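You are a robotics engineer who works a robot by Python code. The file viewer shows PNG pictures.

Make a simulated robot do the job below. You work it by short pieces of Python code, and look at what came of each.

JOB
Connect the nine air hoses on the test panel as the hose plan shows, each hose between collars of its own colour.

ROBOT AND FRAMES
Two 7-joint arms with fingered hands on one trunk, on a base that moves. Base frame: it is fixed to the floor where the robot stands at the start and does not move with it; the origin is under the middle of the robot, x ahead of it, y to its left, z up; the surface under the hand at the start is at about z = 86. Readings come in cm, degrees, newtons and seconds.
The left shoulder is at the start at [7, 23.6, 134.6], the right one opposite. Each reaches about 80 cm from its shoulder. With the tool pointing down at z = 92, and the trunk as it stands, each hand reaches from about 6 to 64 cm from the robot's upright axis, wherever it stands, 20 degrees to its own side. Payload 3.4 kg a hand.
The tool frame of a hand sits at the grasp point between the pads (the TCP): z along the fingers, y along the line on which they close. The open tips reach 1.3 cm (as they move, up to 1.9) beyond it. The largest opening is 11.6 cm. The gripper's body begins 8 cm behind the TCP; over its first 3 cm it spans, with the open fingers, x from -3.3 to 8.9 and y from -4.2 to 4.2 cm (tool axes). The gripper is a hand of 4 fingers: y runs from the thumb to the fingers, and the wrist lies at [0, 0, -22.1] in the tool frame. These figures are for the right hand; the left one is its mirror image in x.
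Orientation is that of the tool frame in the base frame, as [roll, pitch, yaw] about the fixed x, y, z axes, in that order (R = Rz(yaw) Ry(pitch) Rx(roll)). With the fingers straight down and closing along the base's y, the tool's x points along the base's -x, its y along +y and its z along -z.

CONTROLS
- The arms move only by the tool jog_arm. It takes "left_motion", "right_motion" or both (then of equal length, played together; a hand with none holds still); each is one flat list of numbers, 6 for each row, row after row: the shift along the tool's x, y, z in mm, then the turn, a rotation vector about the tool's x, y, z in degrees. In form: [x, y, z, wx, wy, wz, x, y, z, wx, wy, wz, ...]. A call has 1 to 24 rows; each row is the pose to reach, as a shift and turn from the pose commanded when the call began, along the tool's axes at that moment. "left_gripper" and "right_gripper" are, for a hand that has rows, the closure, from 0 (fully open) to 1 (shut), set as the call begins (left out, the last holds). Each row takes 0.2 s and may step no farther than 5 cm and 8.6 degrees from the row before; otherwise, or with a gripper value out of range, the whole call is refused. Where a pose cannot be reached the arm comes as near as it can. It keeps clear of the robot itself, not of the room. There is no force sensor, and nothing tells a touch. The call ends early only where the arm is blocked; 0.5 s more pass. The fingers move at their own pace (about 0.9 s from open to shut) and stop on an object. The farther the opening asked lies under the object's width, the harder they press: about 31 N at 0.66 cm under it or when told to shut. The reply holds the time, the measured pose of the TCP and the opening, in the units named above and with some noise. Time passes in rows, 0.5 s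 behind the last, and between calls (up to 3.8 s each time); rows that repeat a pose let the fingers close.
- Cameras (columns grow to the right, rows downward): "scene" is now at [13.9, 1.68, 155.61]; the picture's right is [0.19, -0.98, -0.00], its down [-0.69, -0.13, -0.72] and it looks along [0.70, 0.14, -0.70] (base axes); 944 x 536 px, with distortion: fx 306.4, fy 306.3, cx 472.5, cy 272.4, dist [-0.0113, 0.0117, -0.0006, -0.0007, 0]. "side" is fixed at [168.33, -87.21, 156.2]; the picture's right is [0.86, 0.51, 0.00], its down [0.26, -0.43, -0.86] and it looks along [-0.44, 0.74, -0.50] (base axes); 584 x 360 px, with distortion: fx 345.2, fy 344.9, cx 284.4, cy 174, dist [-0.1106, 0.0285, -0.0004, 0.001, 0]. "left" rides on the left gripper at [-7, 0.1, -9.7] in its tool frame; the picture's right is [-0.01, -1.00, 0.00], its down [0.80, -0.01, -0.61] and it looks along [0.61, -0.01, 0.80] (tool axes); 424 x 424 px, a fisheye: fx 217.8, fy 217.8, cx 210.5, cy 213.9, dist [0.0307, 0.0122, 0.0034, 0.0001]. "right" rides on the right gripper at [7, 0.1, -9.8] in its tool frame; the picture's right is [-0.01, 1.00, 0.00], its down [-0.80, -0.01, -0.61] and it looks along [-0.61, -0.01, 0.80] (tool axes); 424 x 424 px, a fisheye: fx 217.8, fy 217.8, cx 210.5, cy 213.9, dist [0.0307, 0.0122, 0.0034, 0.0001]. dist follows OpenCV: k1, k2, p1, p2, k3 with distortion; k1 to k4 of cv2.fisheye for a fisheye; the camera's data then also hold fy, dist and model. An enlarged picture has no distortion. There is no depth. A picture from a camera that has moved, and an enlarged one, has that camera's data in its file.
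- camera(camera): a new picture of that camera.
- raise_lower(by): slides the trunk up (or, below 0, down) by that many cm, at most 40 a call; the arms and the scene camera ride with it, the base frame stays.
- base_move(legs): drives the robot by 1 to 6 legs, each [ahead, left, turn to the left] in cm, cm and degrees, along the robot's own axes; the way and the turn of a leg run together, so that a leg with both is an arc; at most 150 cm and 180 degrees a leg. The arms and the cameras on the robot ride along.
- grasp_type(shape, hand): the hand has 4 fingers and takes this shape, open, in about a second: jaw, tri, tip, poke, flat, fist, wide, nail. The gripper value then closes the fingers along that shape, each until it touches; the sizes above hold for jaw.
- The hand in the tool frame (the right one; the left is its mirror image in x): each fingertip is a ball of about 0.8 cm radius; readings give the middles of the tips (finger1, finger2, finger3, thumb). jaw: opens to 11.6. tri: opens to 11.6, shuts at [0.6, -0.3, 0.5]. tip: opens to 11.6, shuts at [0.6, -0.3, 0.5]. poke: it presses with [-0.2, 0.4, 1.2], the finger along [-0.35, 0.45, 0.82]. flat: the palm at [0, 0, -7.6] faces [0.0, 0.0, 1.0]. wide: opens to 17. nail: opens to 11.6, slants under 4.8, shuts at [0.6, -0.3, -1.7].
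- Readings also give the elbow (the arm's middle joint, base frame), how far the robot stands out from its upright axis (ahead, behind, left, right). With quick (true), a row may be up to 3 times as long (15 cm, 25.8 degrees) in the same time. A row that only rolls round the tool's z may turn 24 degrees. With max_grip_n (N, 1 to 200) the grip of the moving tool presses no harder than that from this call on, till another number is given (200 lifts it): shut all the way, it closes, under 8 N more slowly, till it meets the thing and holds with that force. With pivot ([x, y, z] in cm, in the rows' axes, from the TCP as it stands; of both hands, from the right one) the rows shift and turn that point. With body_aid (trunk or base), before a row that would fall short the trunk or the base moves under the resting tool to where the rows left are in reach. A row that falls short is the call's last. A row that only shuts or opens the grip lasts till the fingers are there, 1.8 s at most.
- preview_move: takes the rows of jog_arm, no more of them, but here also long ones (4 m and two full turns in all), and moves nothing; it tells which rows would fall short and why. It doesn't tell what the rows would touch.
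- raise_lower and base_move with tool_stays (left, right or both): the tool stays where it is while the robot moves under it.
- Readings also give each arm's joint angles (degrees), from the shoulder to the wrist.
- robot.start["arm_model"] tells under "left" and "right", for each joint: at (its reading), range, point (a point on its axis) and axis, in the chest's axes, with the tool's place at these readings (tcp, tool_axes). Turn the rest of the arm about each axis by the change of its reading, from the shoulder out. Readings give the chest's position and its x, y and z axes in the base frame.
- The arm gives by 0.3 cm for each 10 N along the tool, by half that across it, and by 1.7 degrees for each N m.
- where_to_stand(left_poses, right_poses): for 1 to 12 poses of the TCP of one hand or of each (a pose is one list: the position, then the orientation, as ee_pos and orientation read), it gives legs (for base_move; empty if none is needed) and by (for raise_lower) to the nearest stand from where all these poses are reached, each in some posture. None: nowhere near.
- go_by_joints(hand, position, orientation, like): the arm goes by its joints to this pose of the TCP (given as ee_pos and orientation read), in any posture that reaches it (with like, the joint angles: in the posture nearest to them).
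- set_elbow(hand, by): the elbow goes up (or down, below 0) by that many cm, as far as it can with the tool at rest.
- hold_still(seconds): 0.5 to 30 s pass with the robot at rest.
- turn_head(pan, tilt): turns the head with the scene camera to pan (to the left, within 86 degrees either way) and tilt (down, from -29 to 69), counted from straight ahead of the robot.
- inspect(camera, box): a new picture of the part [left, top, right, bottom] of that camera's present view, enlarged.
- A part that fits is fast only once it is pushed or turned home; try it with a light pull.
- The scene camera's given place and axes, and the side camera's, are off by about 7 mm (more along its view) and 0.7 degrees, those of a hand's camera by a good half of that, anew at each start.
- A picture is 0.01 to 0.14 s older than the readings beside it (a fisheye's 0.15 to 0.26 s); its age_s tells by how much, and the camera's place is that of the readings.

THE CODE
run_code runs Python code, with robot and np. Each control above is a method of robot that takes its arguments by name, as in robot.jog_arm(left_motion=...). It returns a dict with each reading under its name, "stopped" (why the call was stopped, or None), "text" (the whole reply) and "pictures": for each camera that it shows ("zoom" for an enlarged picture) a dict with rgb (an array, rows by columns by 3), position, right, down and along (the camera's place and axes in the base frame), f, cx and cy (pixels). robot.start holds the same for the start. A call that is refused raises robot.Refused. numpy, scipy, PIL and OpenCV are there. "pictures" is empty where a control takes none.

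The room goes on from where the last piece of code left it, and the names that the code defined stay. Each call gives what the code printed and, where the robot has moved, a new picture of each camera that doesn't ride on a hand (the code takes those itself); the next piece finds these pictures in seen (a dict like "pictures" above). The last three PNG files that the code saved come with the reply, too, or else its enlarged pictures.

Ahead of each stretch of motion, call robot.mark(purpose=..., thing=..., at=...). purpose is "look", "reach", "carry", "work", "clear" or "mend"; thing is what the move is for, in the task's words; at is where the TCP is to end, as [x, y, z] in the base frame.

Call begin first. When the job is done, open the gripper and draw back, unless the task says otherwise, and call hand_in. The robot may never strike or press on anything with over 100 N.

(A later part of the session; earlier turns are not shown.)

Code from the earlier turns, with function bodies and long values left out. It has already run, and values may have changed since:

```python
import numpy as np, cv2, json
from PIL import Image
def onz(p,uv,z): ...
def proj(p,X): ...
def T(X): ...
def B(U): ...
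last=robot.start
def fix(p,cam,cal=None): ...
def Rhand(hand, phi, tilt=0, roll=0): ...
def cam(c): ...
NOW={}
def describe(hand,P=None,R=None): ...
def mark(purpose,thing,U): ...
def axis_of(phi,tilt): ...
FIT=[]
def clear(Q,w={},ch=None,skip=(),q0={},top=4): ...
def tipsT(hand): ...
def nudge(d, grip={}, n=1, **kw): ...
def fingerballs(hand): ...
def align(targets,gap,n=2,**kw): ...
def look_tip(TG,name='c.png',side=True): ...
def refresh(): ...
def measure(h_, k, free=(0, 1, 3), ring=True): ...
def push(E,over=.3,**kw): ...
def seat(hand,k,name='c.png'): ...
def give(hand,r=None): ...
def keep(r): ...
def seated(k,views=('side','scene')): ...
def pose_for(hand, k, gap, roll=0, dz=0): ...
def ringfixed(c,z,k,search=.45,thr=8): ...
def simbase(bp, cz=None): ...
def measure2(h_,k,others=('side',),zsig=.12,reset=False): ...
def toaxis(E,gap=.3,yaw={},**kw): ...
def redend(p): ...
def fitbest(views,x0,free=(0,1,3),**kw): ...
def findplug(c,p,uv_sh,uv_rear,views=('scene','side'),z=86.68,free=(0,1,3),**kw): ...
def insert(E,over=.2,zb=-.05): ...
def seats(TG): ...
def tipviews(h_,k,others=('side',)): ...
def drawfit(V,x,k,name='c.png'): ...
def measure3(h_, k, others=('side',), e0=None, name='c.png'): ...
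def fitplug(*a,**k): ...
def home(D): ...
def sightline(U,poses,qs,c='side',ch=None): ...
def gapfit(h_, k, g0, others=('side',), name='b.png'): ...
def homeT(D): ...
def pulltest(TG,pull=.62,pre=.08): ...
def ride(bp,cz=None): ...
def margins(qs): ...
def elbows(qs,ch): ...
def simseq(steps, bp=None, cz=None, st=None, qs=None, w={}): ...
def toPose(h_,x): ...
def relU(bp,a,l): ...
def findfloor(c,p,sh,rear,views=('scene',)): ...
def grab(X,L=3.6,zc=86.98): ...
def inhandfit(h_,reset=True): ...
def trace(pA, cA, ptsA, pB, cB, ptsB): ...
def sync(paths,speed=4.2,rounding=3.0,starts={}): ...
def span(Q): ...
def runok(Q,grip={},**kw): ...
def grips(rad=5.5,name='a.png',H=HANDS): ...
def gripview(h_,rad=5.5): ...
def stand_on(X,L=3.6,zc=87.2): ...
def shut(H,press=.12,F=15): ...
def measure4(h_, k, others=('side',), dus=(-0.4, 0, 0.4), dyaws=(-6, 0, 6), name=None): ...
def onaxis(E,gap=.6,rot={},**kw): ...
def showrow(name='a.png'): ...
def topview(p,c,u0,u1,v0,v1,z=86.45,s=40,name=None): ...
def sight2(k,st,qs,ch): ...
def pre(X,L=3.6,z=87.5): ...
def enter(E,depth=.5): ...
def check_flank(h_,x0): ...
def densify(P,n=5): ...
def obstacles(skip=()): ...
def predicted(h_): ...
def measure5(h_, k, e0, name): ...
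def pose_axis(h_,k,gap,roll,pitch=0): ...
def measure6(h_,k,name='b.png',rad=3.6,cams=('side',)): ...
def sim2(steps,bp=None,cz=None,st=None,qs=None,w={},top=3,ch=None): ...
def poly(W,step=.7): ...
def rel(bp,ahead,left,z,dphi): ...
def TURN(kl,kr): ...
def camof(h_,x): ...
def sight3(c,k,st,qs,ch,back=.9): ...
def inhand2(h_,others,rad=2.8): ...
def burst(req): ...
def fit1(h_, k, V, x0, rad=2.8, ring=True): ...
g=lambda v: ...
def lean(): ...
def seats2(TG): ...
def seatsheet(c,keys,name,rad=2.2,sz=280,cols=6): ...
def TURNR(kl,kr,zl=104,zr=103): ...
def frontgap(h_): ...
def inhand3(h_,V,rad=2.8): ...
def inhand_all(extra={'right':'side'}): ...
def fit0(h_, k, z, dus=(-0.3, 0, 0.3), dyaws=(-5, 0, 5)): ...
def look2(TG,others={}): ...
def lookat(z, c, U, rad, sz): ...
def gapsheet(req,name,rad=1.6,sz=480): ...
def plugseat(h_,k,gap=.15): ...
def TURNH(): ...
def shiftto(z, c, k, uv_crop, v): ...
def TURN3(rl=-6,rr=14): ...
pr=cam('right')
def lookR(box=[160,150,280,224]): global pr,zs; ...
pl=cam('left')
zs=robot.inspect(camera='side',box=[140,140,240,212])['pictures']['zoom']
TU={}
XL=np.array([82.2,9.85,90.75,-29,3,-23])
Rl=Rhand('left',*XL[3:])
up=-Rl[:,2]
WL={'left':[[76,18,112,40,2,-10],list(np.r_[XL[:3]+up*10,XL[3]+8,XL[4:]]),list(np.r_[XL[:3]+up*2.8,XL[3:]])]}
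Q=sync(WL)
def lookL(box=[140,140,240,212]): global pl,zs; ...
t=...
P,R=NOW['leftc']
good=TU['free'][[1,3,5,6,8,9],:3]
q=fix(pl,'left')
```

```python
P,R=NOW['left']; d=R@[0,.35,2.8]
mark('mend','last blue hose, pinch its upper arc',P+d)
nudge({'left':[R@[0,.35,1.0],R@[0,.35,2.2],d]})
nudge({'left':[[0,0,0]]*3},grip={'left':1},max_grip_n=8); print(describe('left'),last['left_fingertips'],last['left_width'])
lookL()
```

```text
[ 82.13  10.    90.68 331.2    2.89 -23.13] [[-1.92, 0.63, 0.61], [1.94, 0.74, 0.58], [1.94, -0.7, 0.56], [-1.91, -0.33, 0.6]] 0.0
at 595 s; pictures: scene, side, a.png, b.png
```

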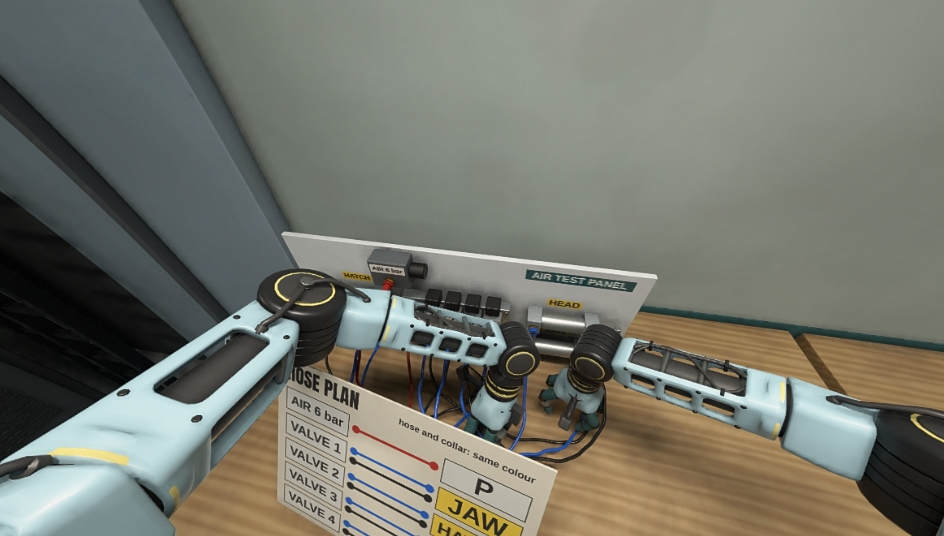

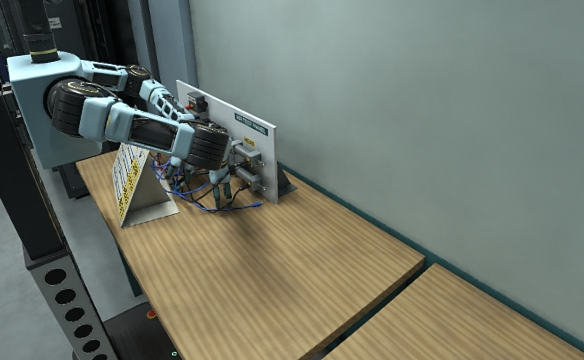

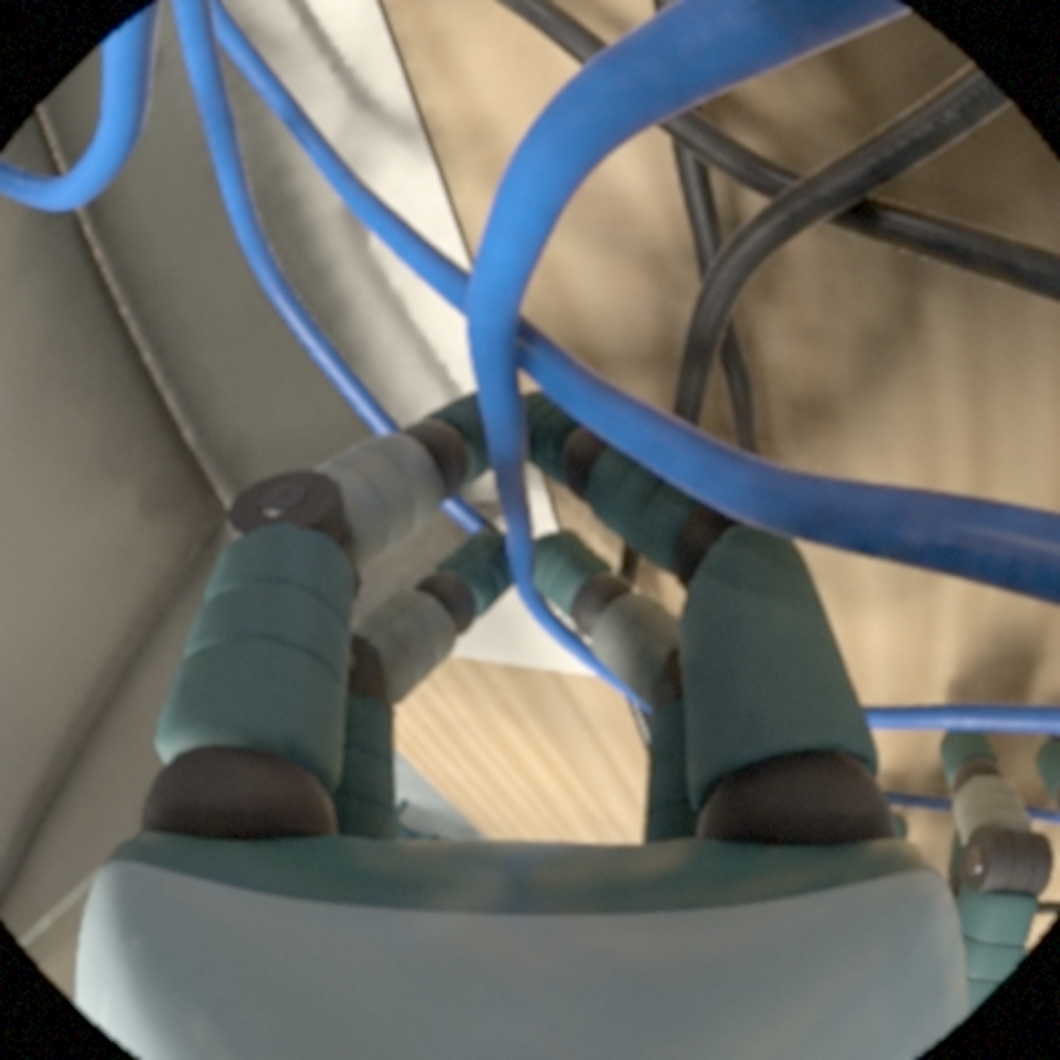

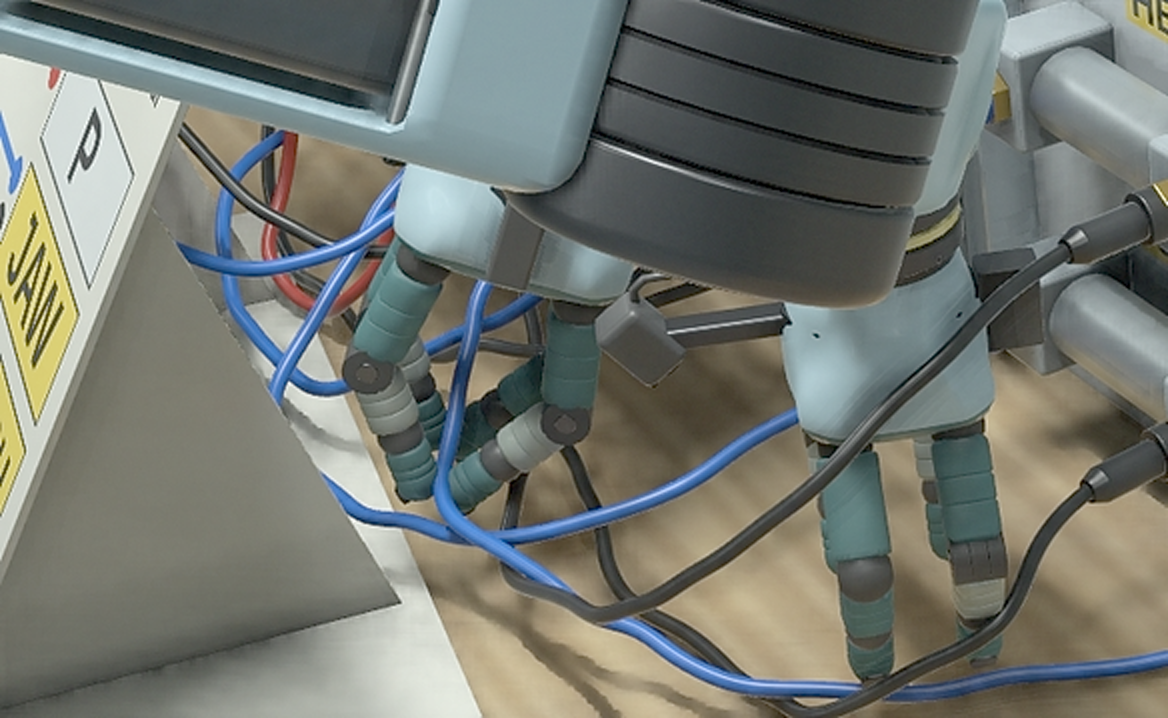

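```python
x=describe('left'); x1=x+[-4.5,.5,2.2,7,0,0]
Q=sync({'left':[list(x+[-1.5,0,1.0,2,0,0]),list(x1)]},speed=1.6); clear(Q,{'left':.2},top=4)
mark('mend','last blue hose, draw it back by its upper arc',x1)
r=runok(Q)
```

```text
left/link/b4 -0.5@2; left/tip/b4 -0.4@3; left/tip/hk2 0.7@0; left/tip/jb 1.5@0; left/link/sign 1.6@0; left/tip/sign 1.8@0; both// 3.7@0 | n 5
{"left joints allow a turn about the tool's z of": [30.0, -310.0]}
None
left [ 77.73  10.57  92.95 337.74   2.99 -22.96] w 0.0 elb [ 53.96   8.71 125.87] q [77.4, 22.3, -109.4, 92.2, 96.3, -79.4, -133.6]
right [98.46 19.58 89.01 68.12 -0.14 -0.03] w 4.88 elb [122.52   4.46 122.43] q [65.8, 35.4, -98.1, 94.3, 67.5, -70.2, -4.2]
base [ 85.19 -23.57  89.8 ] chest z 132.68 t 596.6
[[-1.92, 0.63, 0.61], [1.94, 0.74, 0.58], [1.94, -0.7, 0.56], [-1.91, -0.33, 0.6]] [[1.89, 3.32, 0.52], [-1.93, 3.12, 0.47], [-1.92, -3.28, 0.55], [1.96, -3.4, 0.48]]
at 597 s; pictures: scene, side
```

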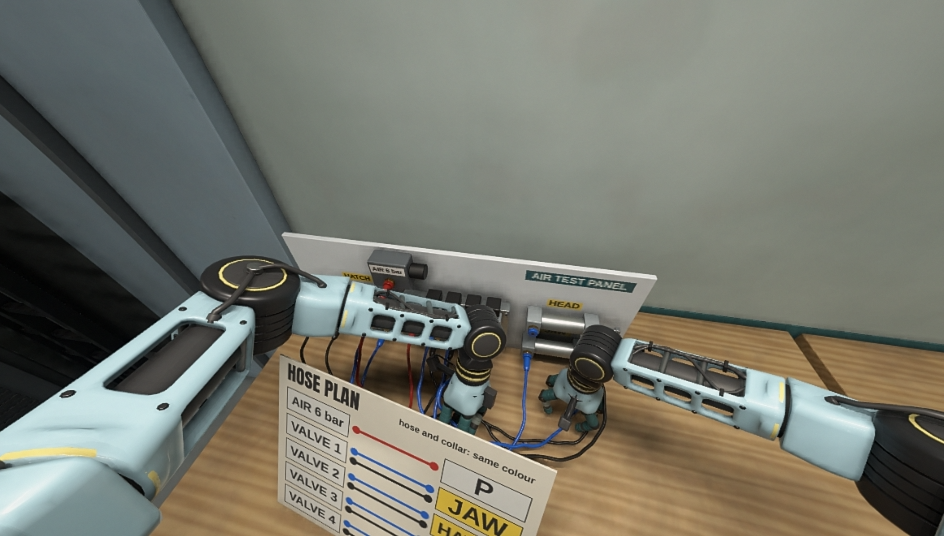

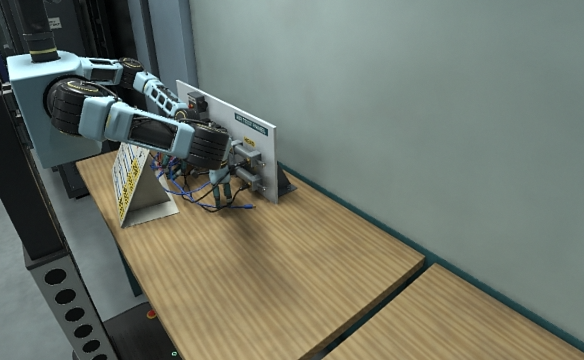

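```python
lookR([150,150,280,230]); topview(pr,'right',90,106,10,28,z=86.7,s=42,name='c.png'); print(tipsT('right'))
```

```text
[[ 94.74  19.02  88.51]
 [100.75  16.61  88.52]
 [ 96.16  22.55  88.5 ]
 [102.17  20.14  88.51]]
at 598 s; pictures: a.png, b.png, c.png
```

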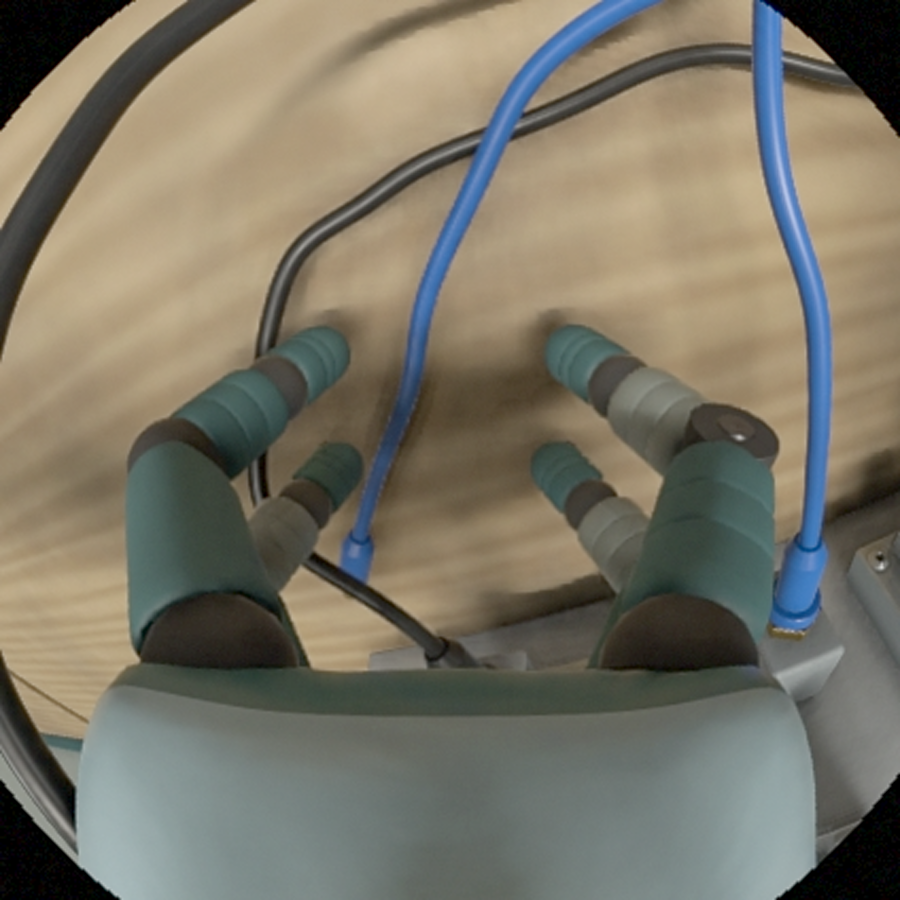

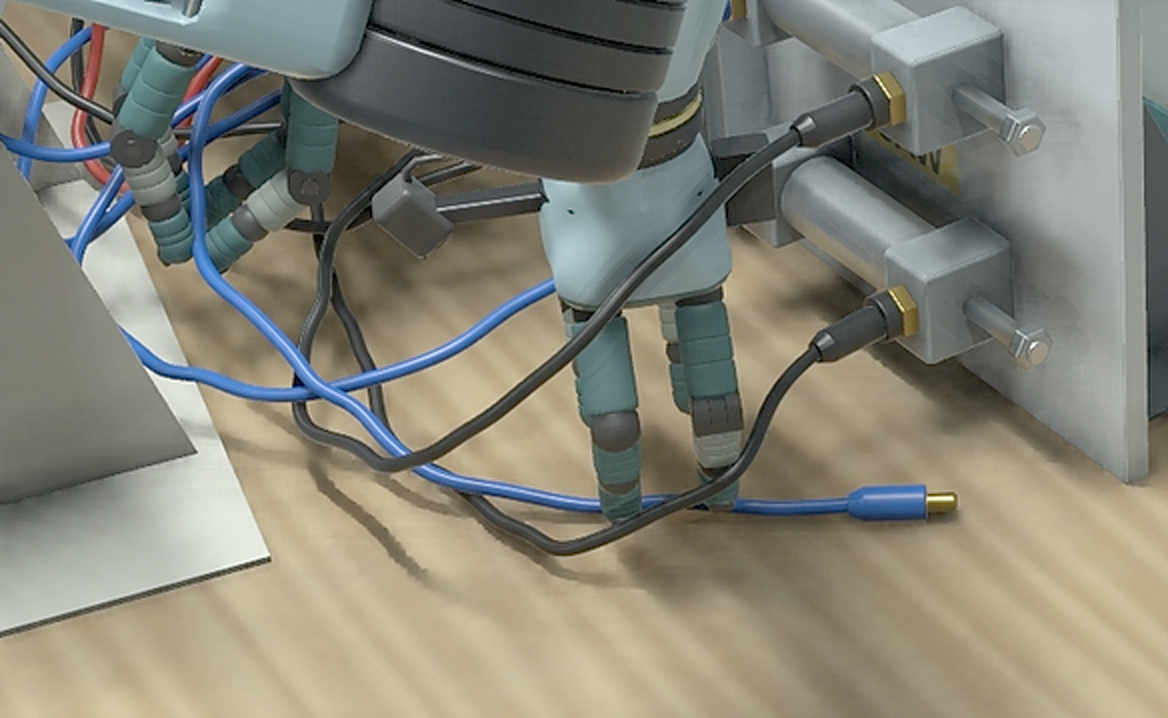

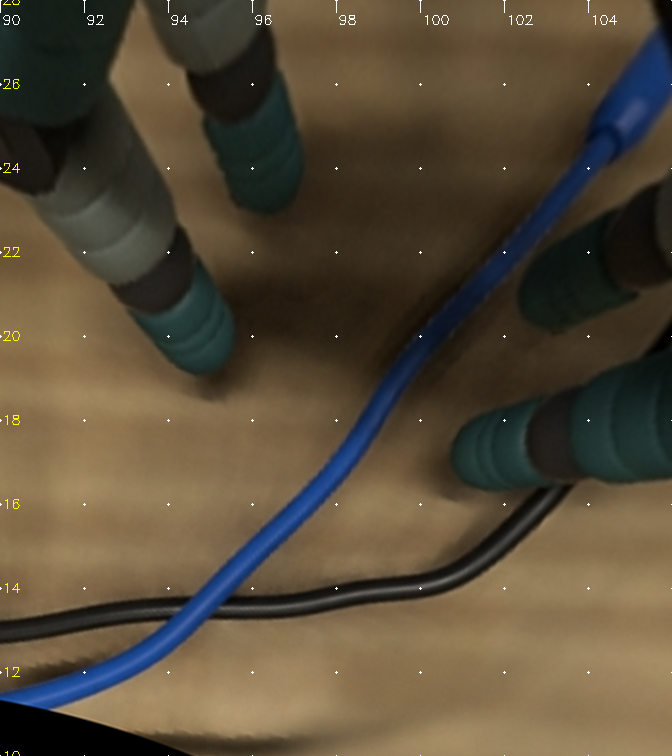

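```python
mark('mend','last blue hose, guide the fallen plug to the middle of the gap',[95.2,20,87.5])
nudge({'right':[[0,0,-.8],[0,0,-1.5]]}); print(describe('right'))
x=describe('left'); z0=NOW['right'][0][2]
Q=sync({'right':[[96.6,19.8,87.5,78,0,0],[95.2,20,87.5,87,0,0]],'left':[list(x+[-.7,.2,1.2,2,0,0]),list(x+[-1.6,.4,2.4,5,0,0])]},speed=1.2); clear(Q,{'left':.2,'right':2.6},skip=('jk','hk','hk2','b4','b2'),top=4)
r=runok(Q,grip={'right':.76})
```

```text
[98.56 19.76 87.72 68.15 -0.01 -0.15]
right/link/jb -0.4@10; right/tip/jb -0.2@10; right/link/JAWb 2.2@9; right/flange/HEADk 2.6@0; left/link/sign 5.1@0; left/tip/sign 5.2@0; both// 8.5@5 | n 11
{"left joints allow a turn about the tool's z of": [40.0, -320.0], "right joints allow a turn about the tool's z of": [240.0, -150.0]}
None
left [ 76.1   10.95  95.42 342.62   3.   -23.02] w 0.0 elb [ 51.63   8.18 127.21] q [79.6, 27.7, -107.5, 96.4, 98.3, -80.9, -130.6]
right [95.29 20.04 87.46 86.51  0.51 -0.07] w 2.78 elb [119.49   5.72 121.67] q [65.2, 28.2, -99.7, 88.3, 66.8, -68.8, -20.5]
base [ 85.19 -23.57  89.8 ] chest z 132.7 t 602.1
[[-1.92, 0.63, 0.61], [1.94, 0.74, 0.58], [1.94, -0.7, 0.56], [-1.91, -0.33, 0.6]] [[1.88, 2.19, 0.45], [-1.94, 2.2, 0.54], [-1.9, -2.58, 0.55], [1.87, -2.25, 0.48]]
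at 602 s; pictures: scene, side
```

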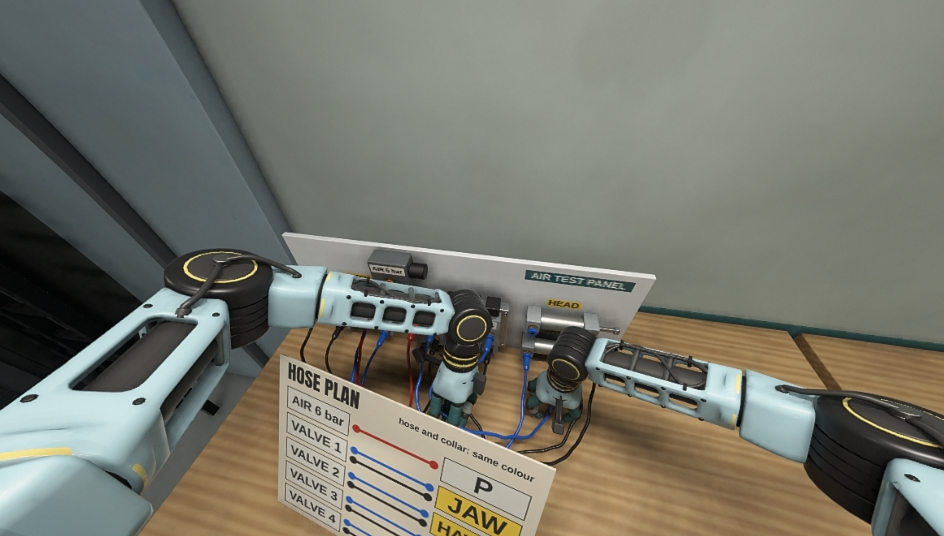

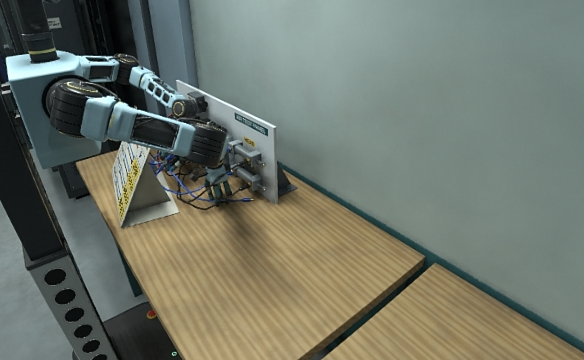

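```python
lookR([150,150,280,230]); topview(pr,'right',88,104,12,32,z=86.7,s=42,name='c.png'); print(tipsT('right'))
```

```text
[[92.99 18.28 86.94]
 [97.36 18.02 86.94]
 [93.22 22.07 86.97]
 [97.59 21.81 86.98]]
at 604 s; pictures: a.png, b.png, c.png
```

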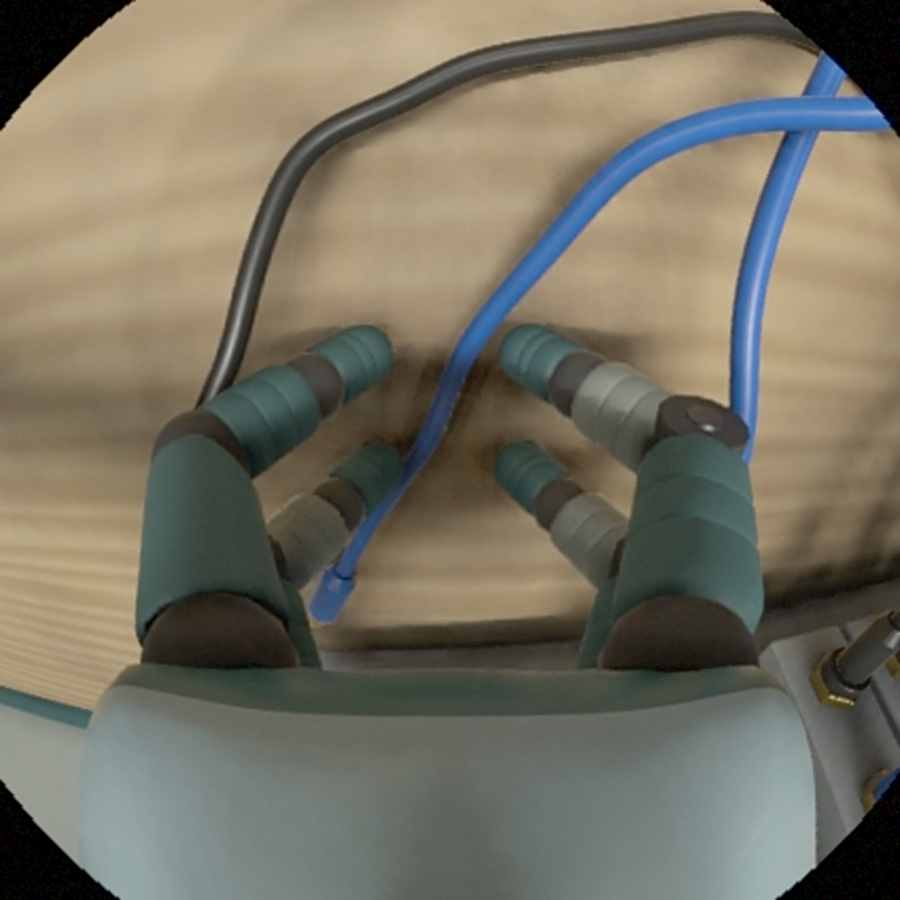

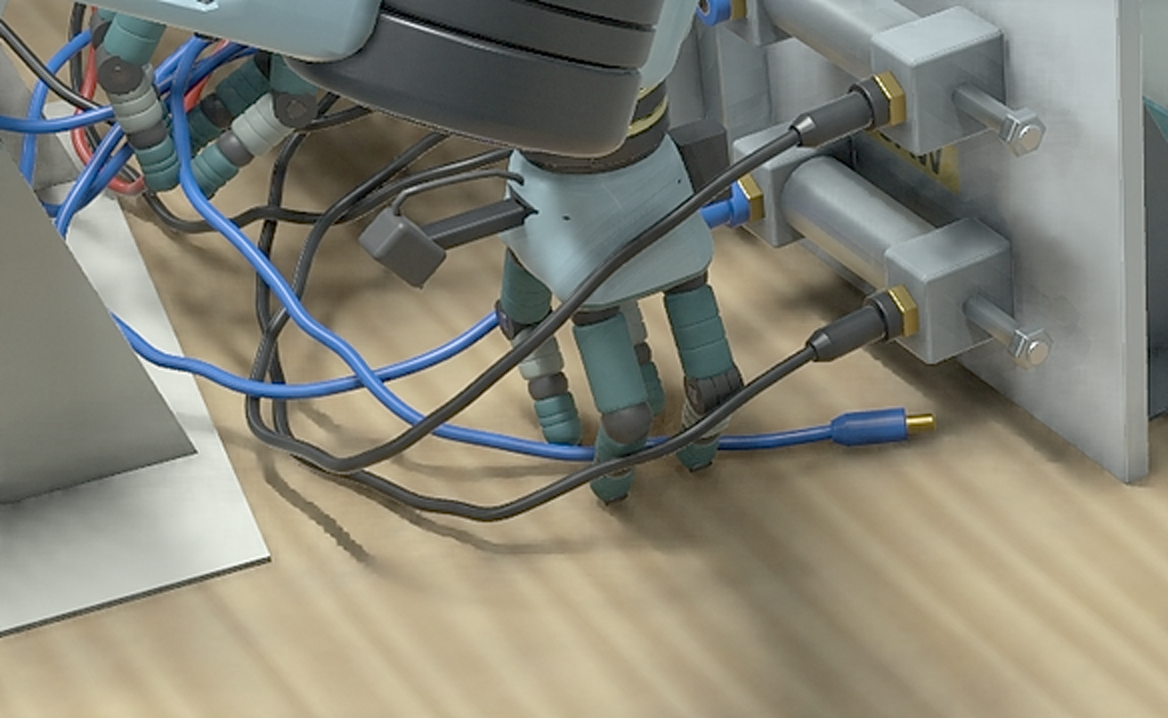

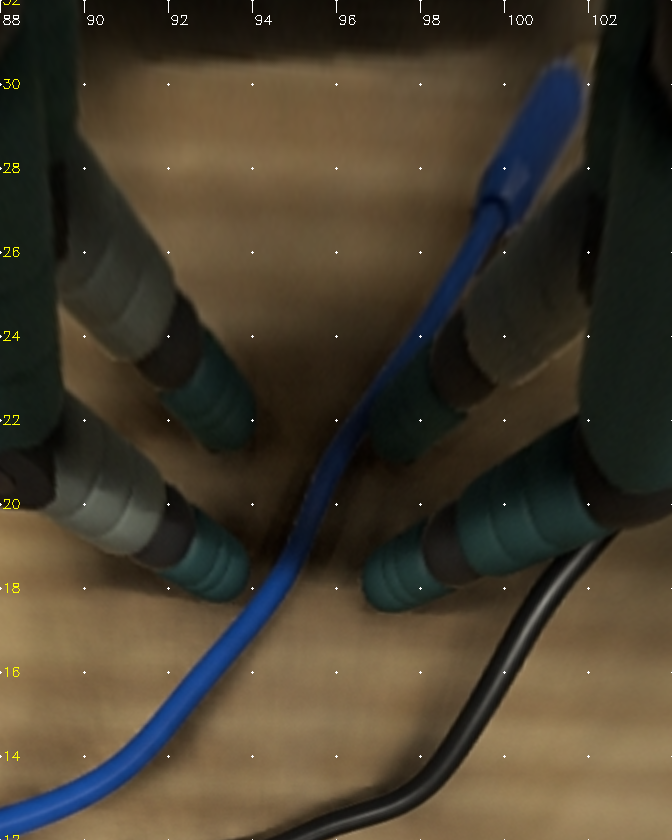

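```python
x=describe('left'); x1=x+[-4.3,.1,3.0,5,0,0]
Q=sync({'right':[[95.1,20.0,87.55,82,0,0],[95.0,20,87.55,78,0,0]],'left':[list(x+[-1.5,0,1.6,2,0,0]),list(x1)]},speed=1.5); clear(Q,{'left':.2,'right':2.6},skip=('jk','hk','hk2','b4'),top=5)
mark('mend','last blue hose, draw the fallen plug up to the right fingers',x1)
r=runok(Q)
```

```text
right/link/jb -0.3@5; left/tip/b2 -0.2@3; right/tip/jb -0.1@0; left/link/b2 0.1@3; right/link/JAWb 1.6@5; left/link/sign 5.6@5; left/tip/sign 5.8@5; both// 9.3@0 | n 6
{"left joints allow a turn about the tool's z of": [40.0, -310.0], "right joints allow a turn about the tool's z of": [230.0, -160.0]}
None
left [ 71.83  11.1   98.49 347.71   2.79 -22.64] w 0.0 elb [ 47.09   6.21 129.39] q [84.9, 38.2, -108.0, 104.3, 100.8, -81.8, -129.0]
right [94.83 19.93 87.43 78.52  0.05  0.25] w 2.82 elb [119.46   5.83 121.43] q [65.3, 27.9, -99.5, 88.2, 67.4, -69.0, -12.5]
base [ 85.19 -23.57  89.8 ] chest z 132.34 t 605.4
[[-1.92, 0.63, 0.61], [1.94, 0.74, 0.58], [1.94, -0.7, 0.56], [-1.91, -0.33, 0.6]] [[1.88, 2.19, 0.45], [-1.94, 2.2, 0.54], [-1.88, -2.27, 0.46], [1.87, -2.25, 0.48]]
at 605 s; pictures: scene, side
```

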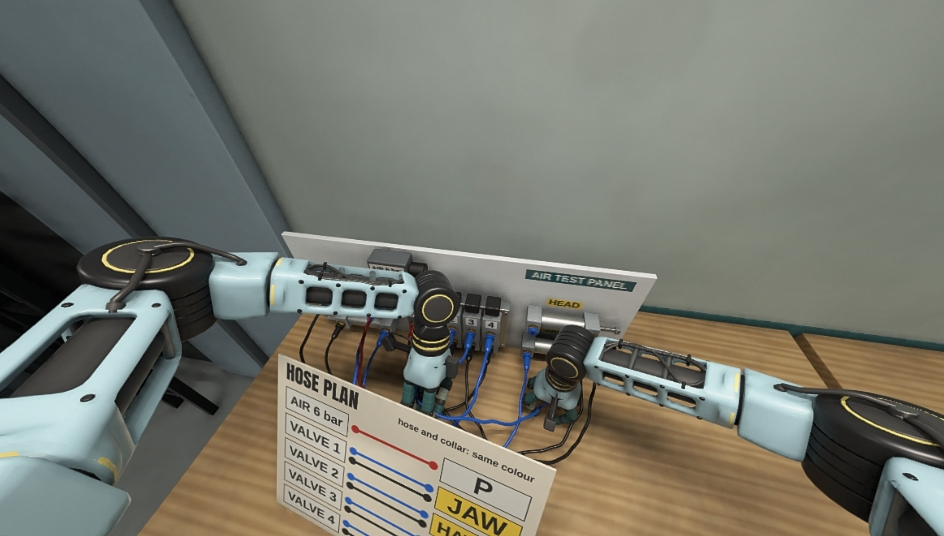

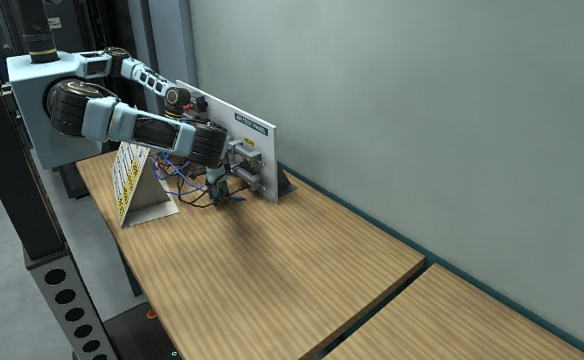

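```python
lookR([140,140,280,226]); topview(pr,'right',88,104,12,32,z=86.7,s=42,name='c.png'); print(tipsT('right'))
```

```text
[[92.29 18.51 86.94]
 [96.62 17.63 86.92]
 [93.04 22.23 86.94]
 [97.37 21.35 86.92]]
at 605 s; pictures: a.png, b.png, c.png
```

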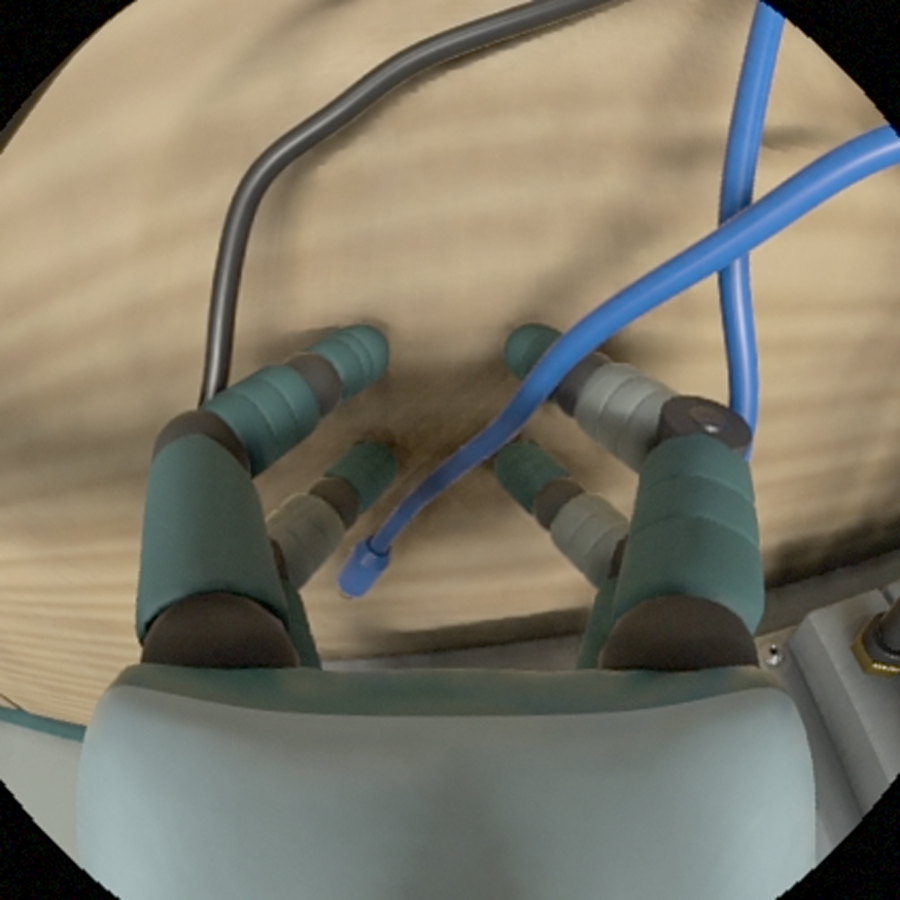

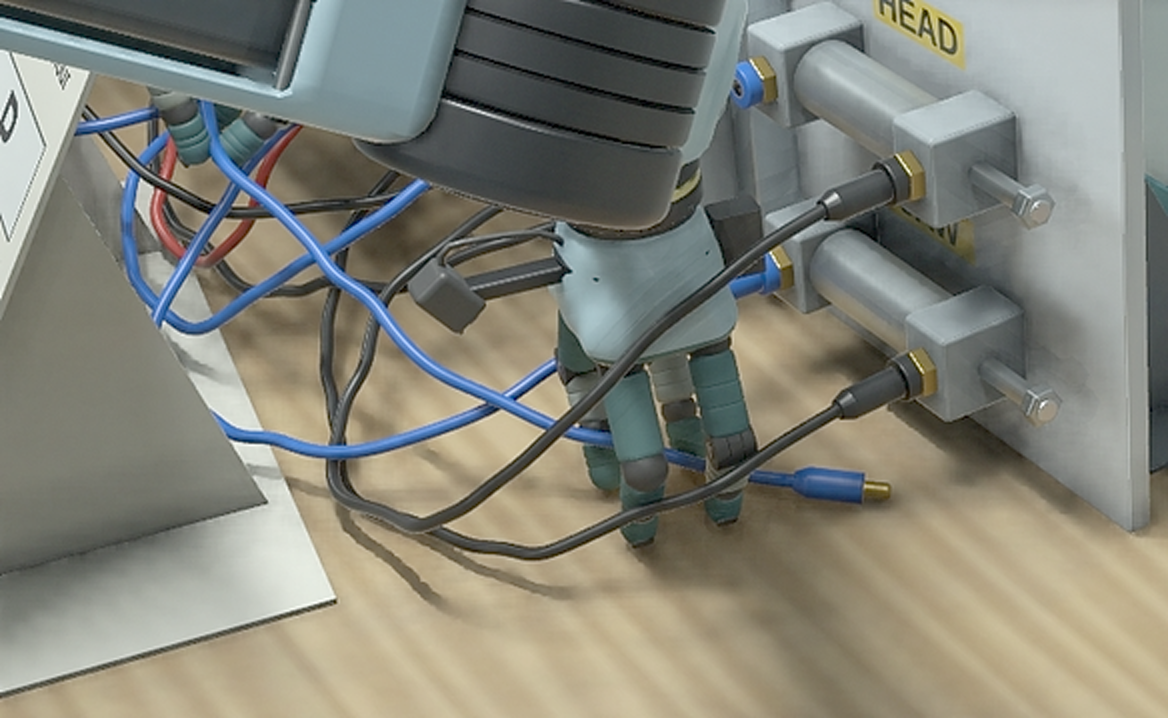

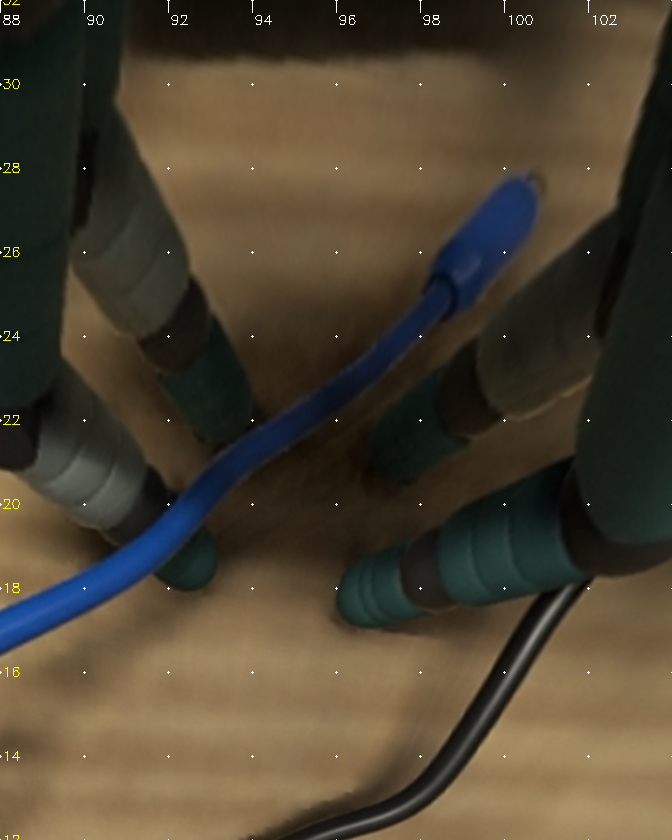

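```python
FIT.clear(); U=np.array([99.3,25.8,86.9])
Z=burst([('side',U,None),('right',U,40),('left',U,36)])
q=fix(zs,'side'); a,b=T(onz(q,[(862/2,488/2),(795/2,482/2)],86.8)); print(a,b)
x0=np.r_[a,50,-8]
xf,s=fitbest([('side',Z[0]),('right',Z[1])],x0,free=(0,1,2,3,4),occl=fingerballs('right')); print(xf,s); showrow()
t=trace(pr,'right',np.array([(385,540),(420,500),(470,455),(510,422),(545,375),(590,330),(660,282),(740,235),(820,178),(890,142)])*424/900,zs,'side',np.array([(795,482),(750,475),(700,465),(640,447),(570,432),(510,405),(450,380),(410,350),(375,300),(330,268),(290,218),(230,170)])/2); print(t)
pl=cam('left'); Image.fromarray(cv2.resize(g(pl),(1060,1060),interpolation=cv2.INTER_CUBIC)).save('b.png')
```

```text
[100.28  26.73  86.8 ] [98.05 24.71 86.8 ]
[100.11  26.85  86.66  51.62  -8.18] 0.4
[[ 90.96   7.05 103.54   0.01]
 [ 96.27  22.48  87.43   0.01]
 [ 94.48  20.71  87.97   0.01]
 [ 93.34  19.59  88.44   0.03]
 [ 92.47  18.21  88.96   0.01]
 [ 91.57  17.15  89.42   0.01]
 [ 90.44  16.11  90.14   0.01]
 [ 89.17  15.28  90.57   0.05]
 [ 88.04  14.29  91.12   0.01]
 [ 87.29  13.64  91.78   0.05]]
at 605 s; pictures: a.png, b.png
```

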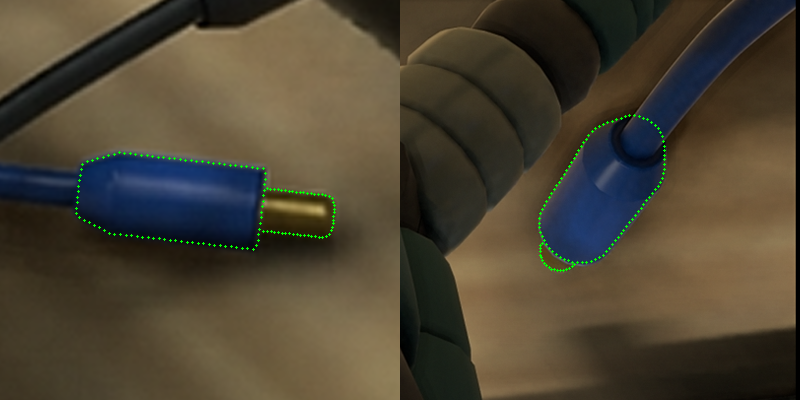

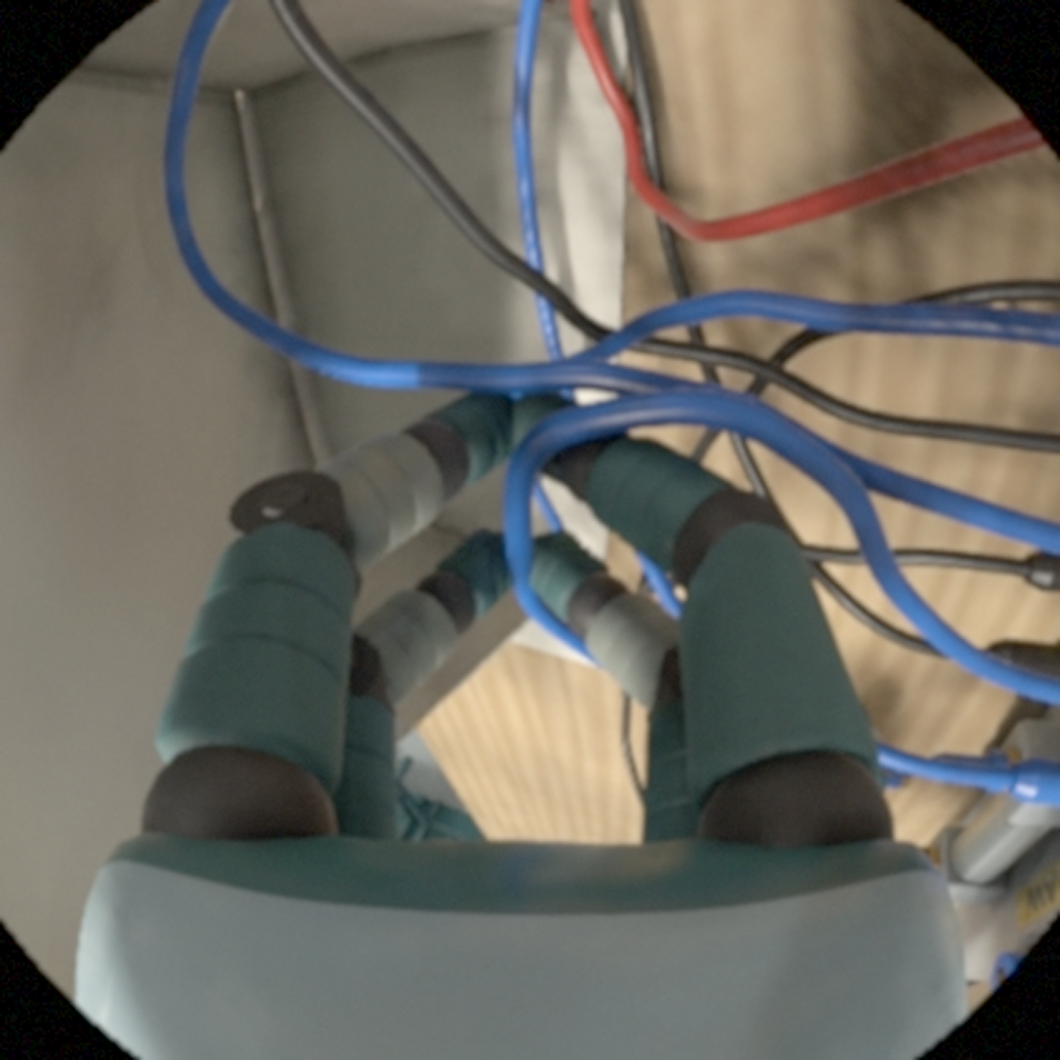

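```python
x=describe('left'); x1=np.r_[69.3,9.7,98.1,x[3:]]
Q=sync({'right':[[95.8,22.3,87.6,56,0,0]],'left':[list(x1)]},speed=1.3); clear(Q,{'left':.2,'right':2.8},skip=('jk','hk','hk2','b4','b2'),top=5)
mark('mend','last blue hose, fingers astride the fallen plug',[95.8,22.3,87.6])
r=runok(Q)
```

```text
right/link/jb -0.7@1; right/tip/jb -0.2@1; right/link/JAWb 0.9@4; right/tip/JAWb 1.2@4; right/link/caps 2.2@11; left/link/sign 4.2@11; left/tip/sign 4.4@11; both// 14.4@0 | n 12
{"left joints allow a turn about the tool's z of": [40.0, -310.0], "right joints allow a turn about the tool's z of": [210.0, -180.0]}
None
left [ 69.52   9.96  98.03 346.83   2.82 -22.7 ] w 0.0 elb [ 45.18   5.04 129.43] q [84.7, 43.3, -108.9, 108.7, 98.6, -81.6, -130.4]
right [96.02 22.42 87.33 55.91 -0.42 -0.16] w 2.87 elb [119.     5.85 120.64] q [63.7, 27.3, -95.5, 83.0, 68.0, -70.6, 4.4]
base [ 85.19 -23.57  89.8 ] chest z 132.57 t 608.3
[[-1.93, 0.41, 0.6], [1.94, 0.74, 0.58], [1.94, -0.7, 0.56], [-1.78, -0.67, 0.63]] [[1.87, 2.22, 0.41], [-1.89, 2.23, 0.41], [-1.92, -2.18, 0.49], [1.87, -2.25, 0.48]]
at 608 s; pictures: scene, side
```

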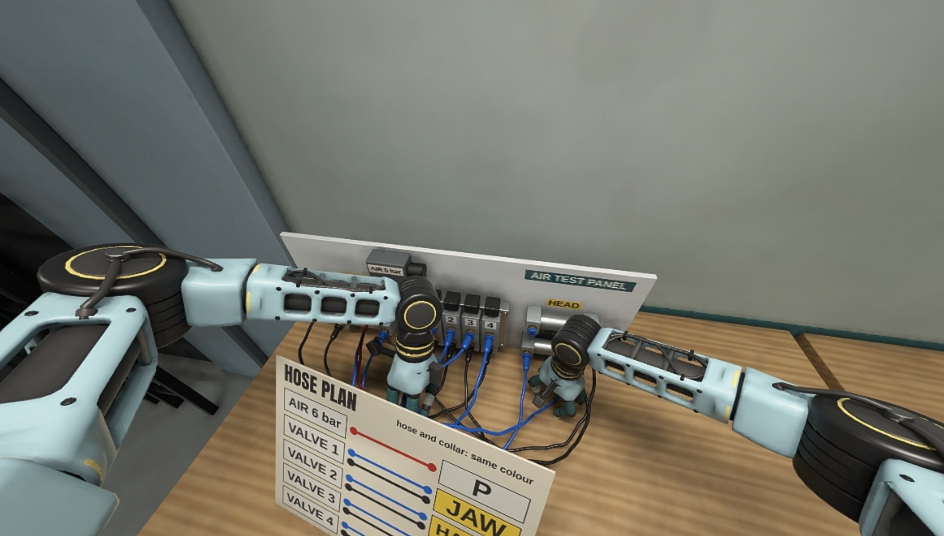

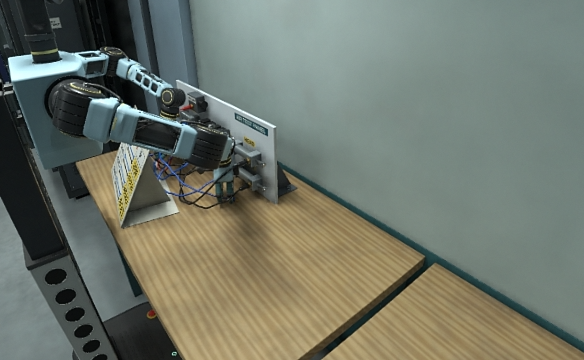

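```python
def plugR(x0):
    global xf
    FIT.clear(); U=np.array(x0[:3])-axis_of(*x0[3:])
    Z=burst([('side',U,None),('right',U,48)]); best=None; a=axis_of(*x0[3:])
    for dl in (0,.6,-.6):
        x,s=fitbest([('side',Z[0]),('right',Z[1])],np.array(x0)+np.r_[a*dl,0,0],free=(0,1,2,3,4),occl=fingerballs('right')); im=FIT.pop()
        if best is None or s>best[1]: best=(x,s,im)
    xf,s,im=best; FIT.append(im); showrow('c.png'); P,R=NOW['rightc']
    print('plug',xf,s,'in hand',R.T@(xf[:3]-P),R.T@axis_of(*xf[3:]))
lookR([160,150,280,224]); plugR([98.6,25.0,86.66,50,-12])
```

```text
plug [ 98.44  24.56  86.44  51.27 -14.28] 0.21 in hand [-3.1  -0.87  0.89] [-0.97 -0.08  0.24]
at 608 s; pictures: a.png, b.png, c.png
```

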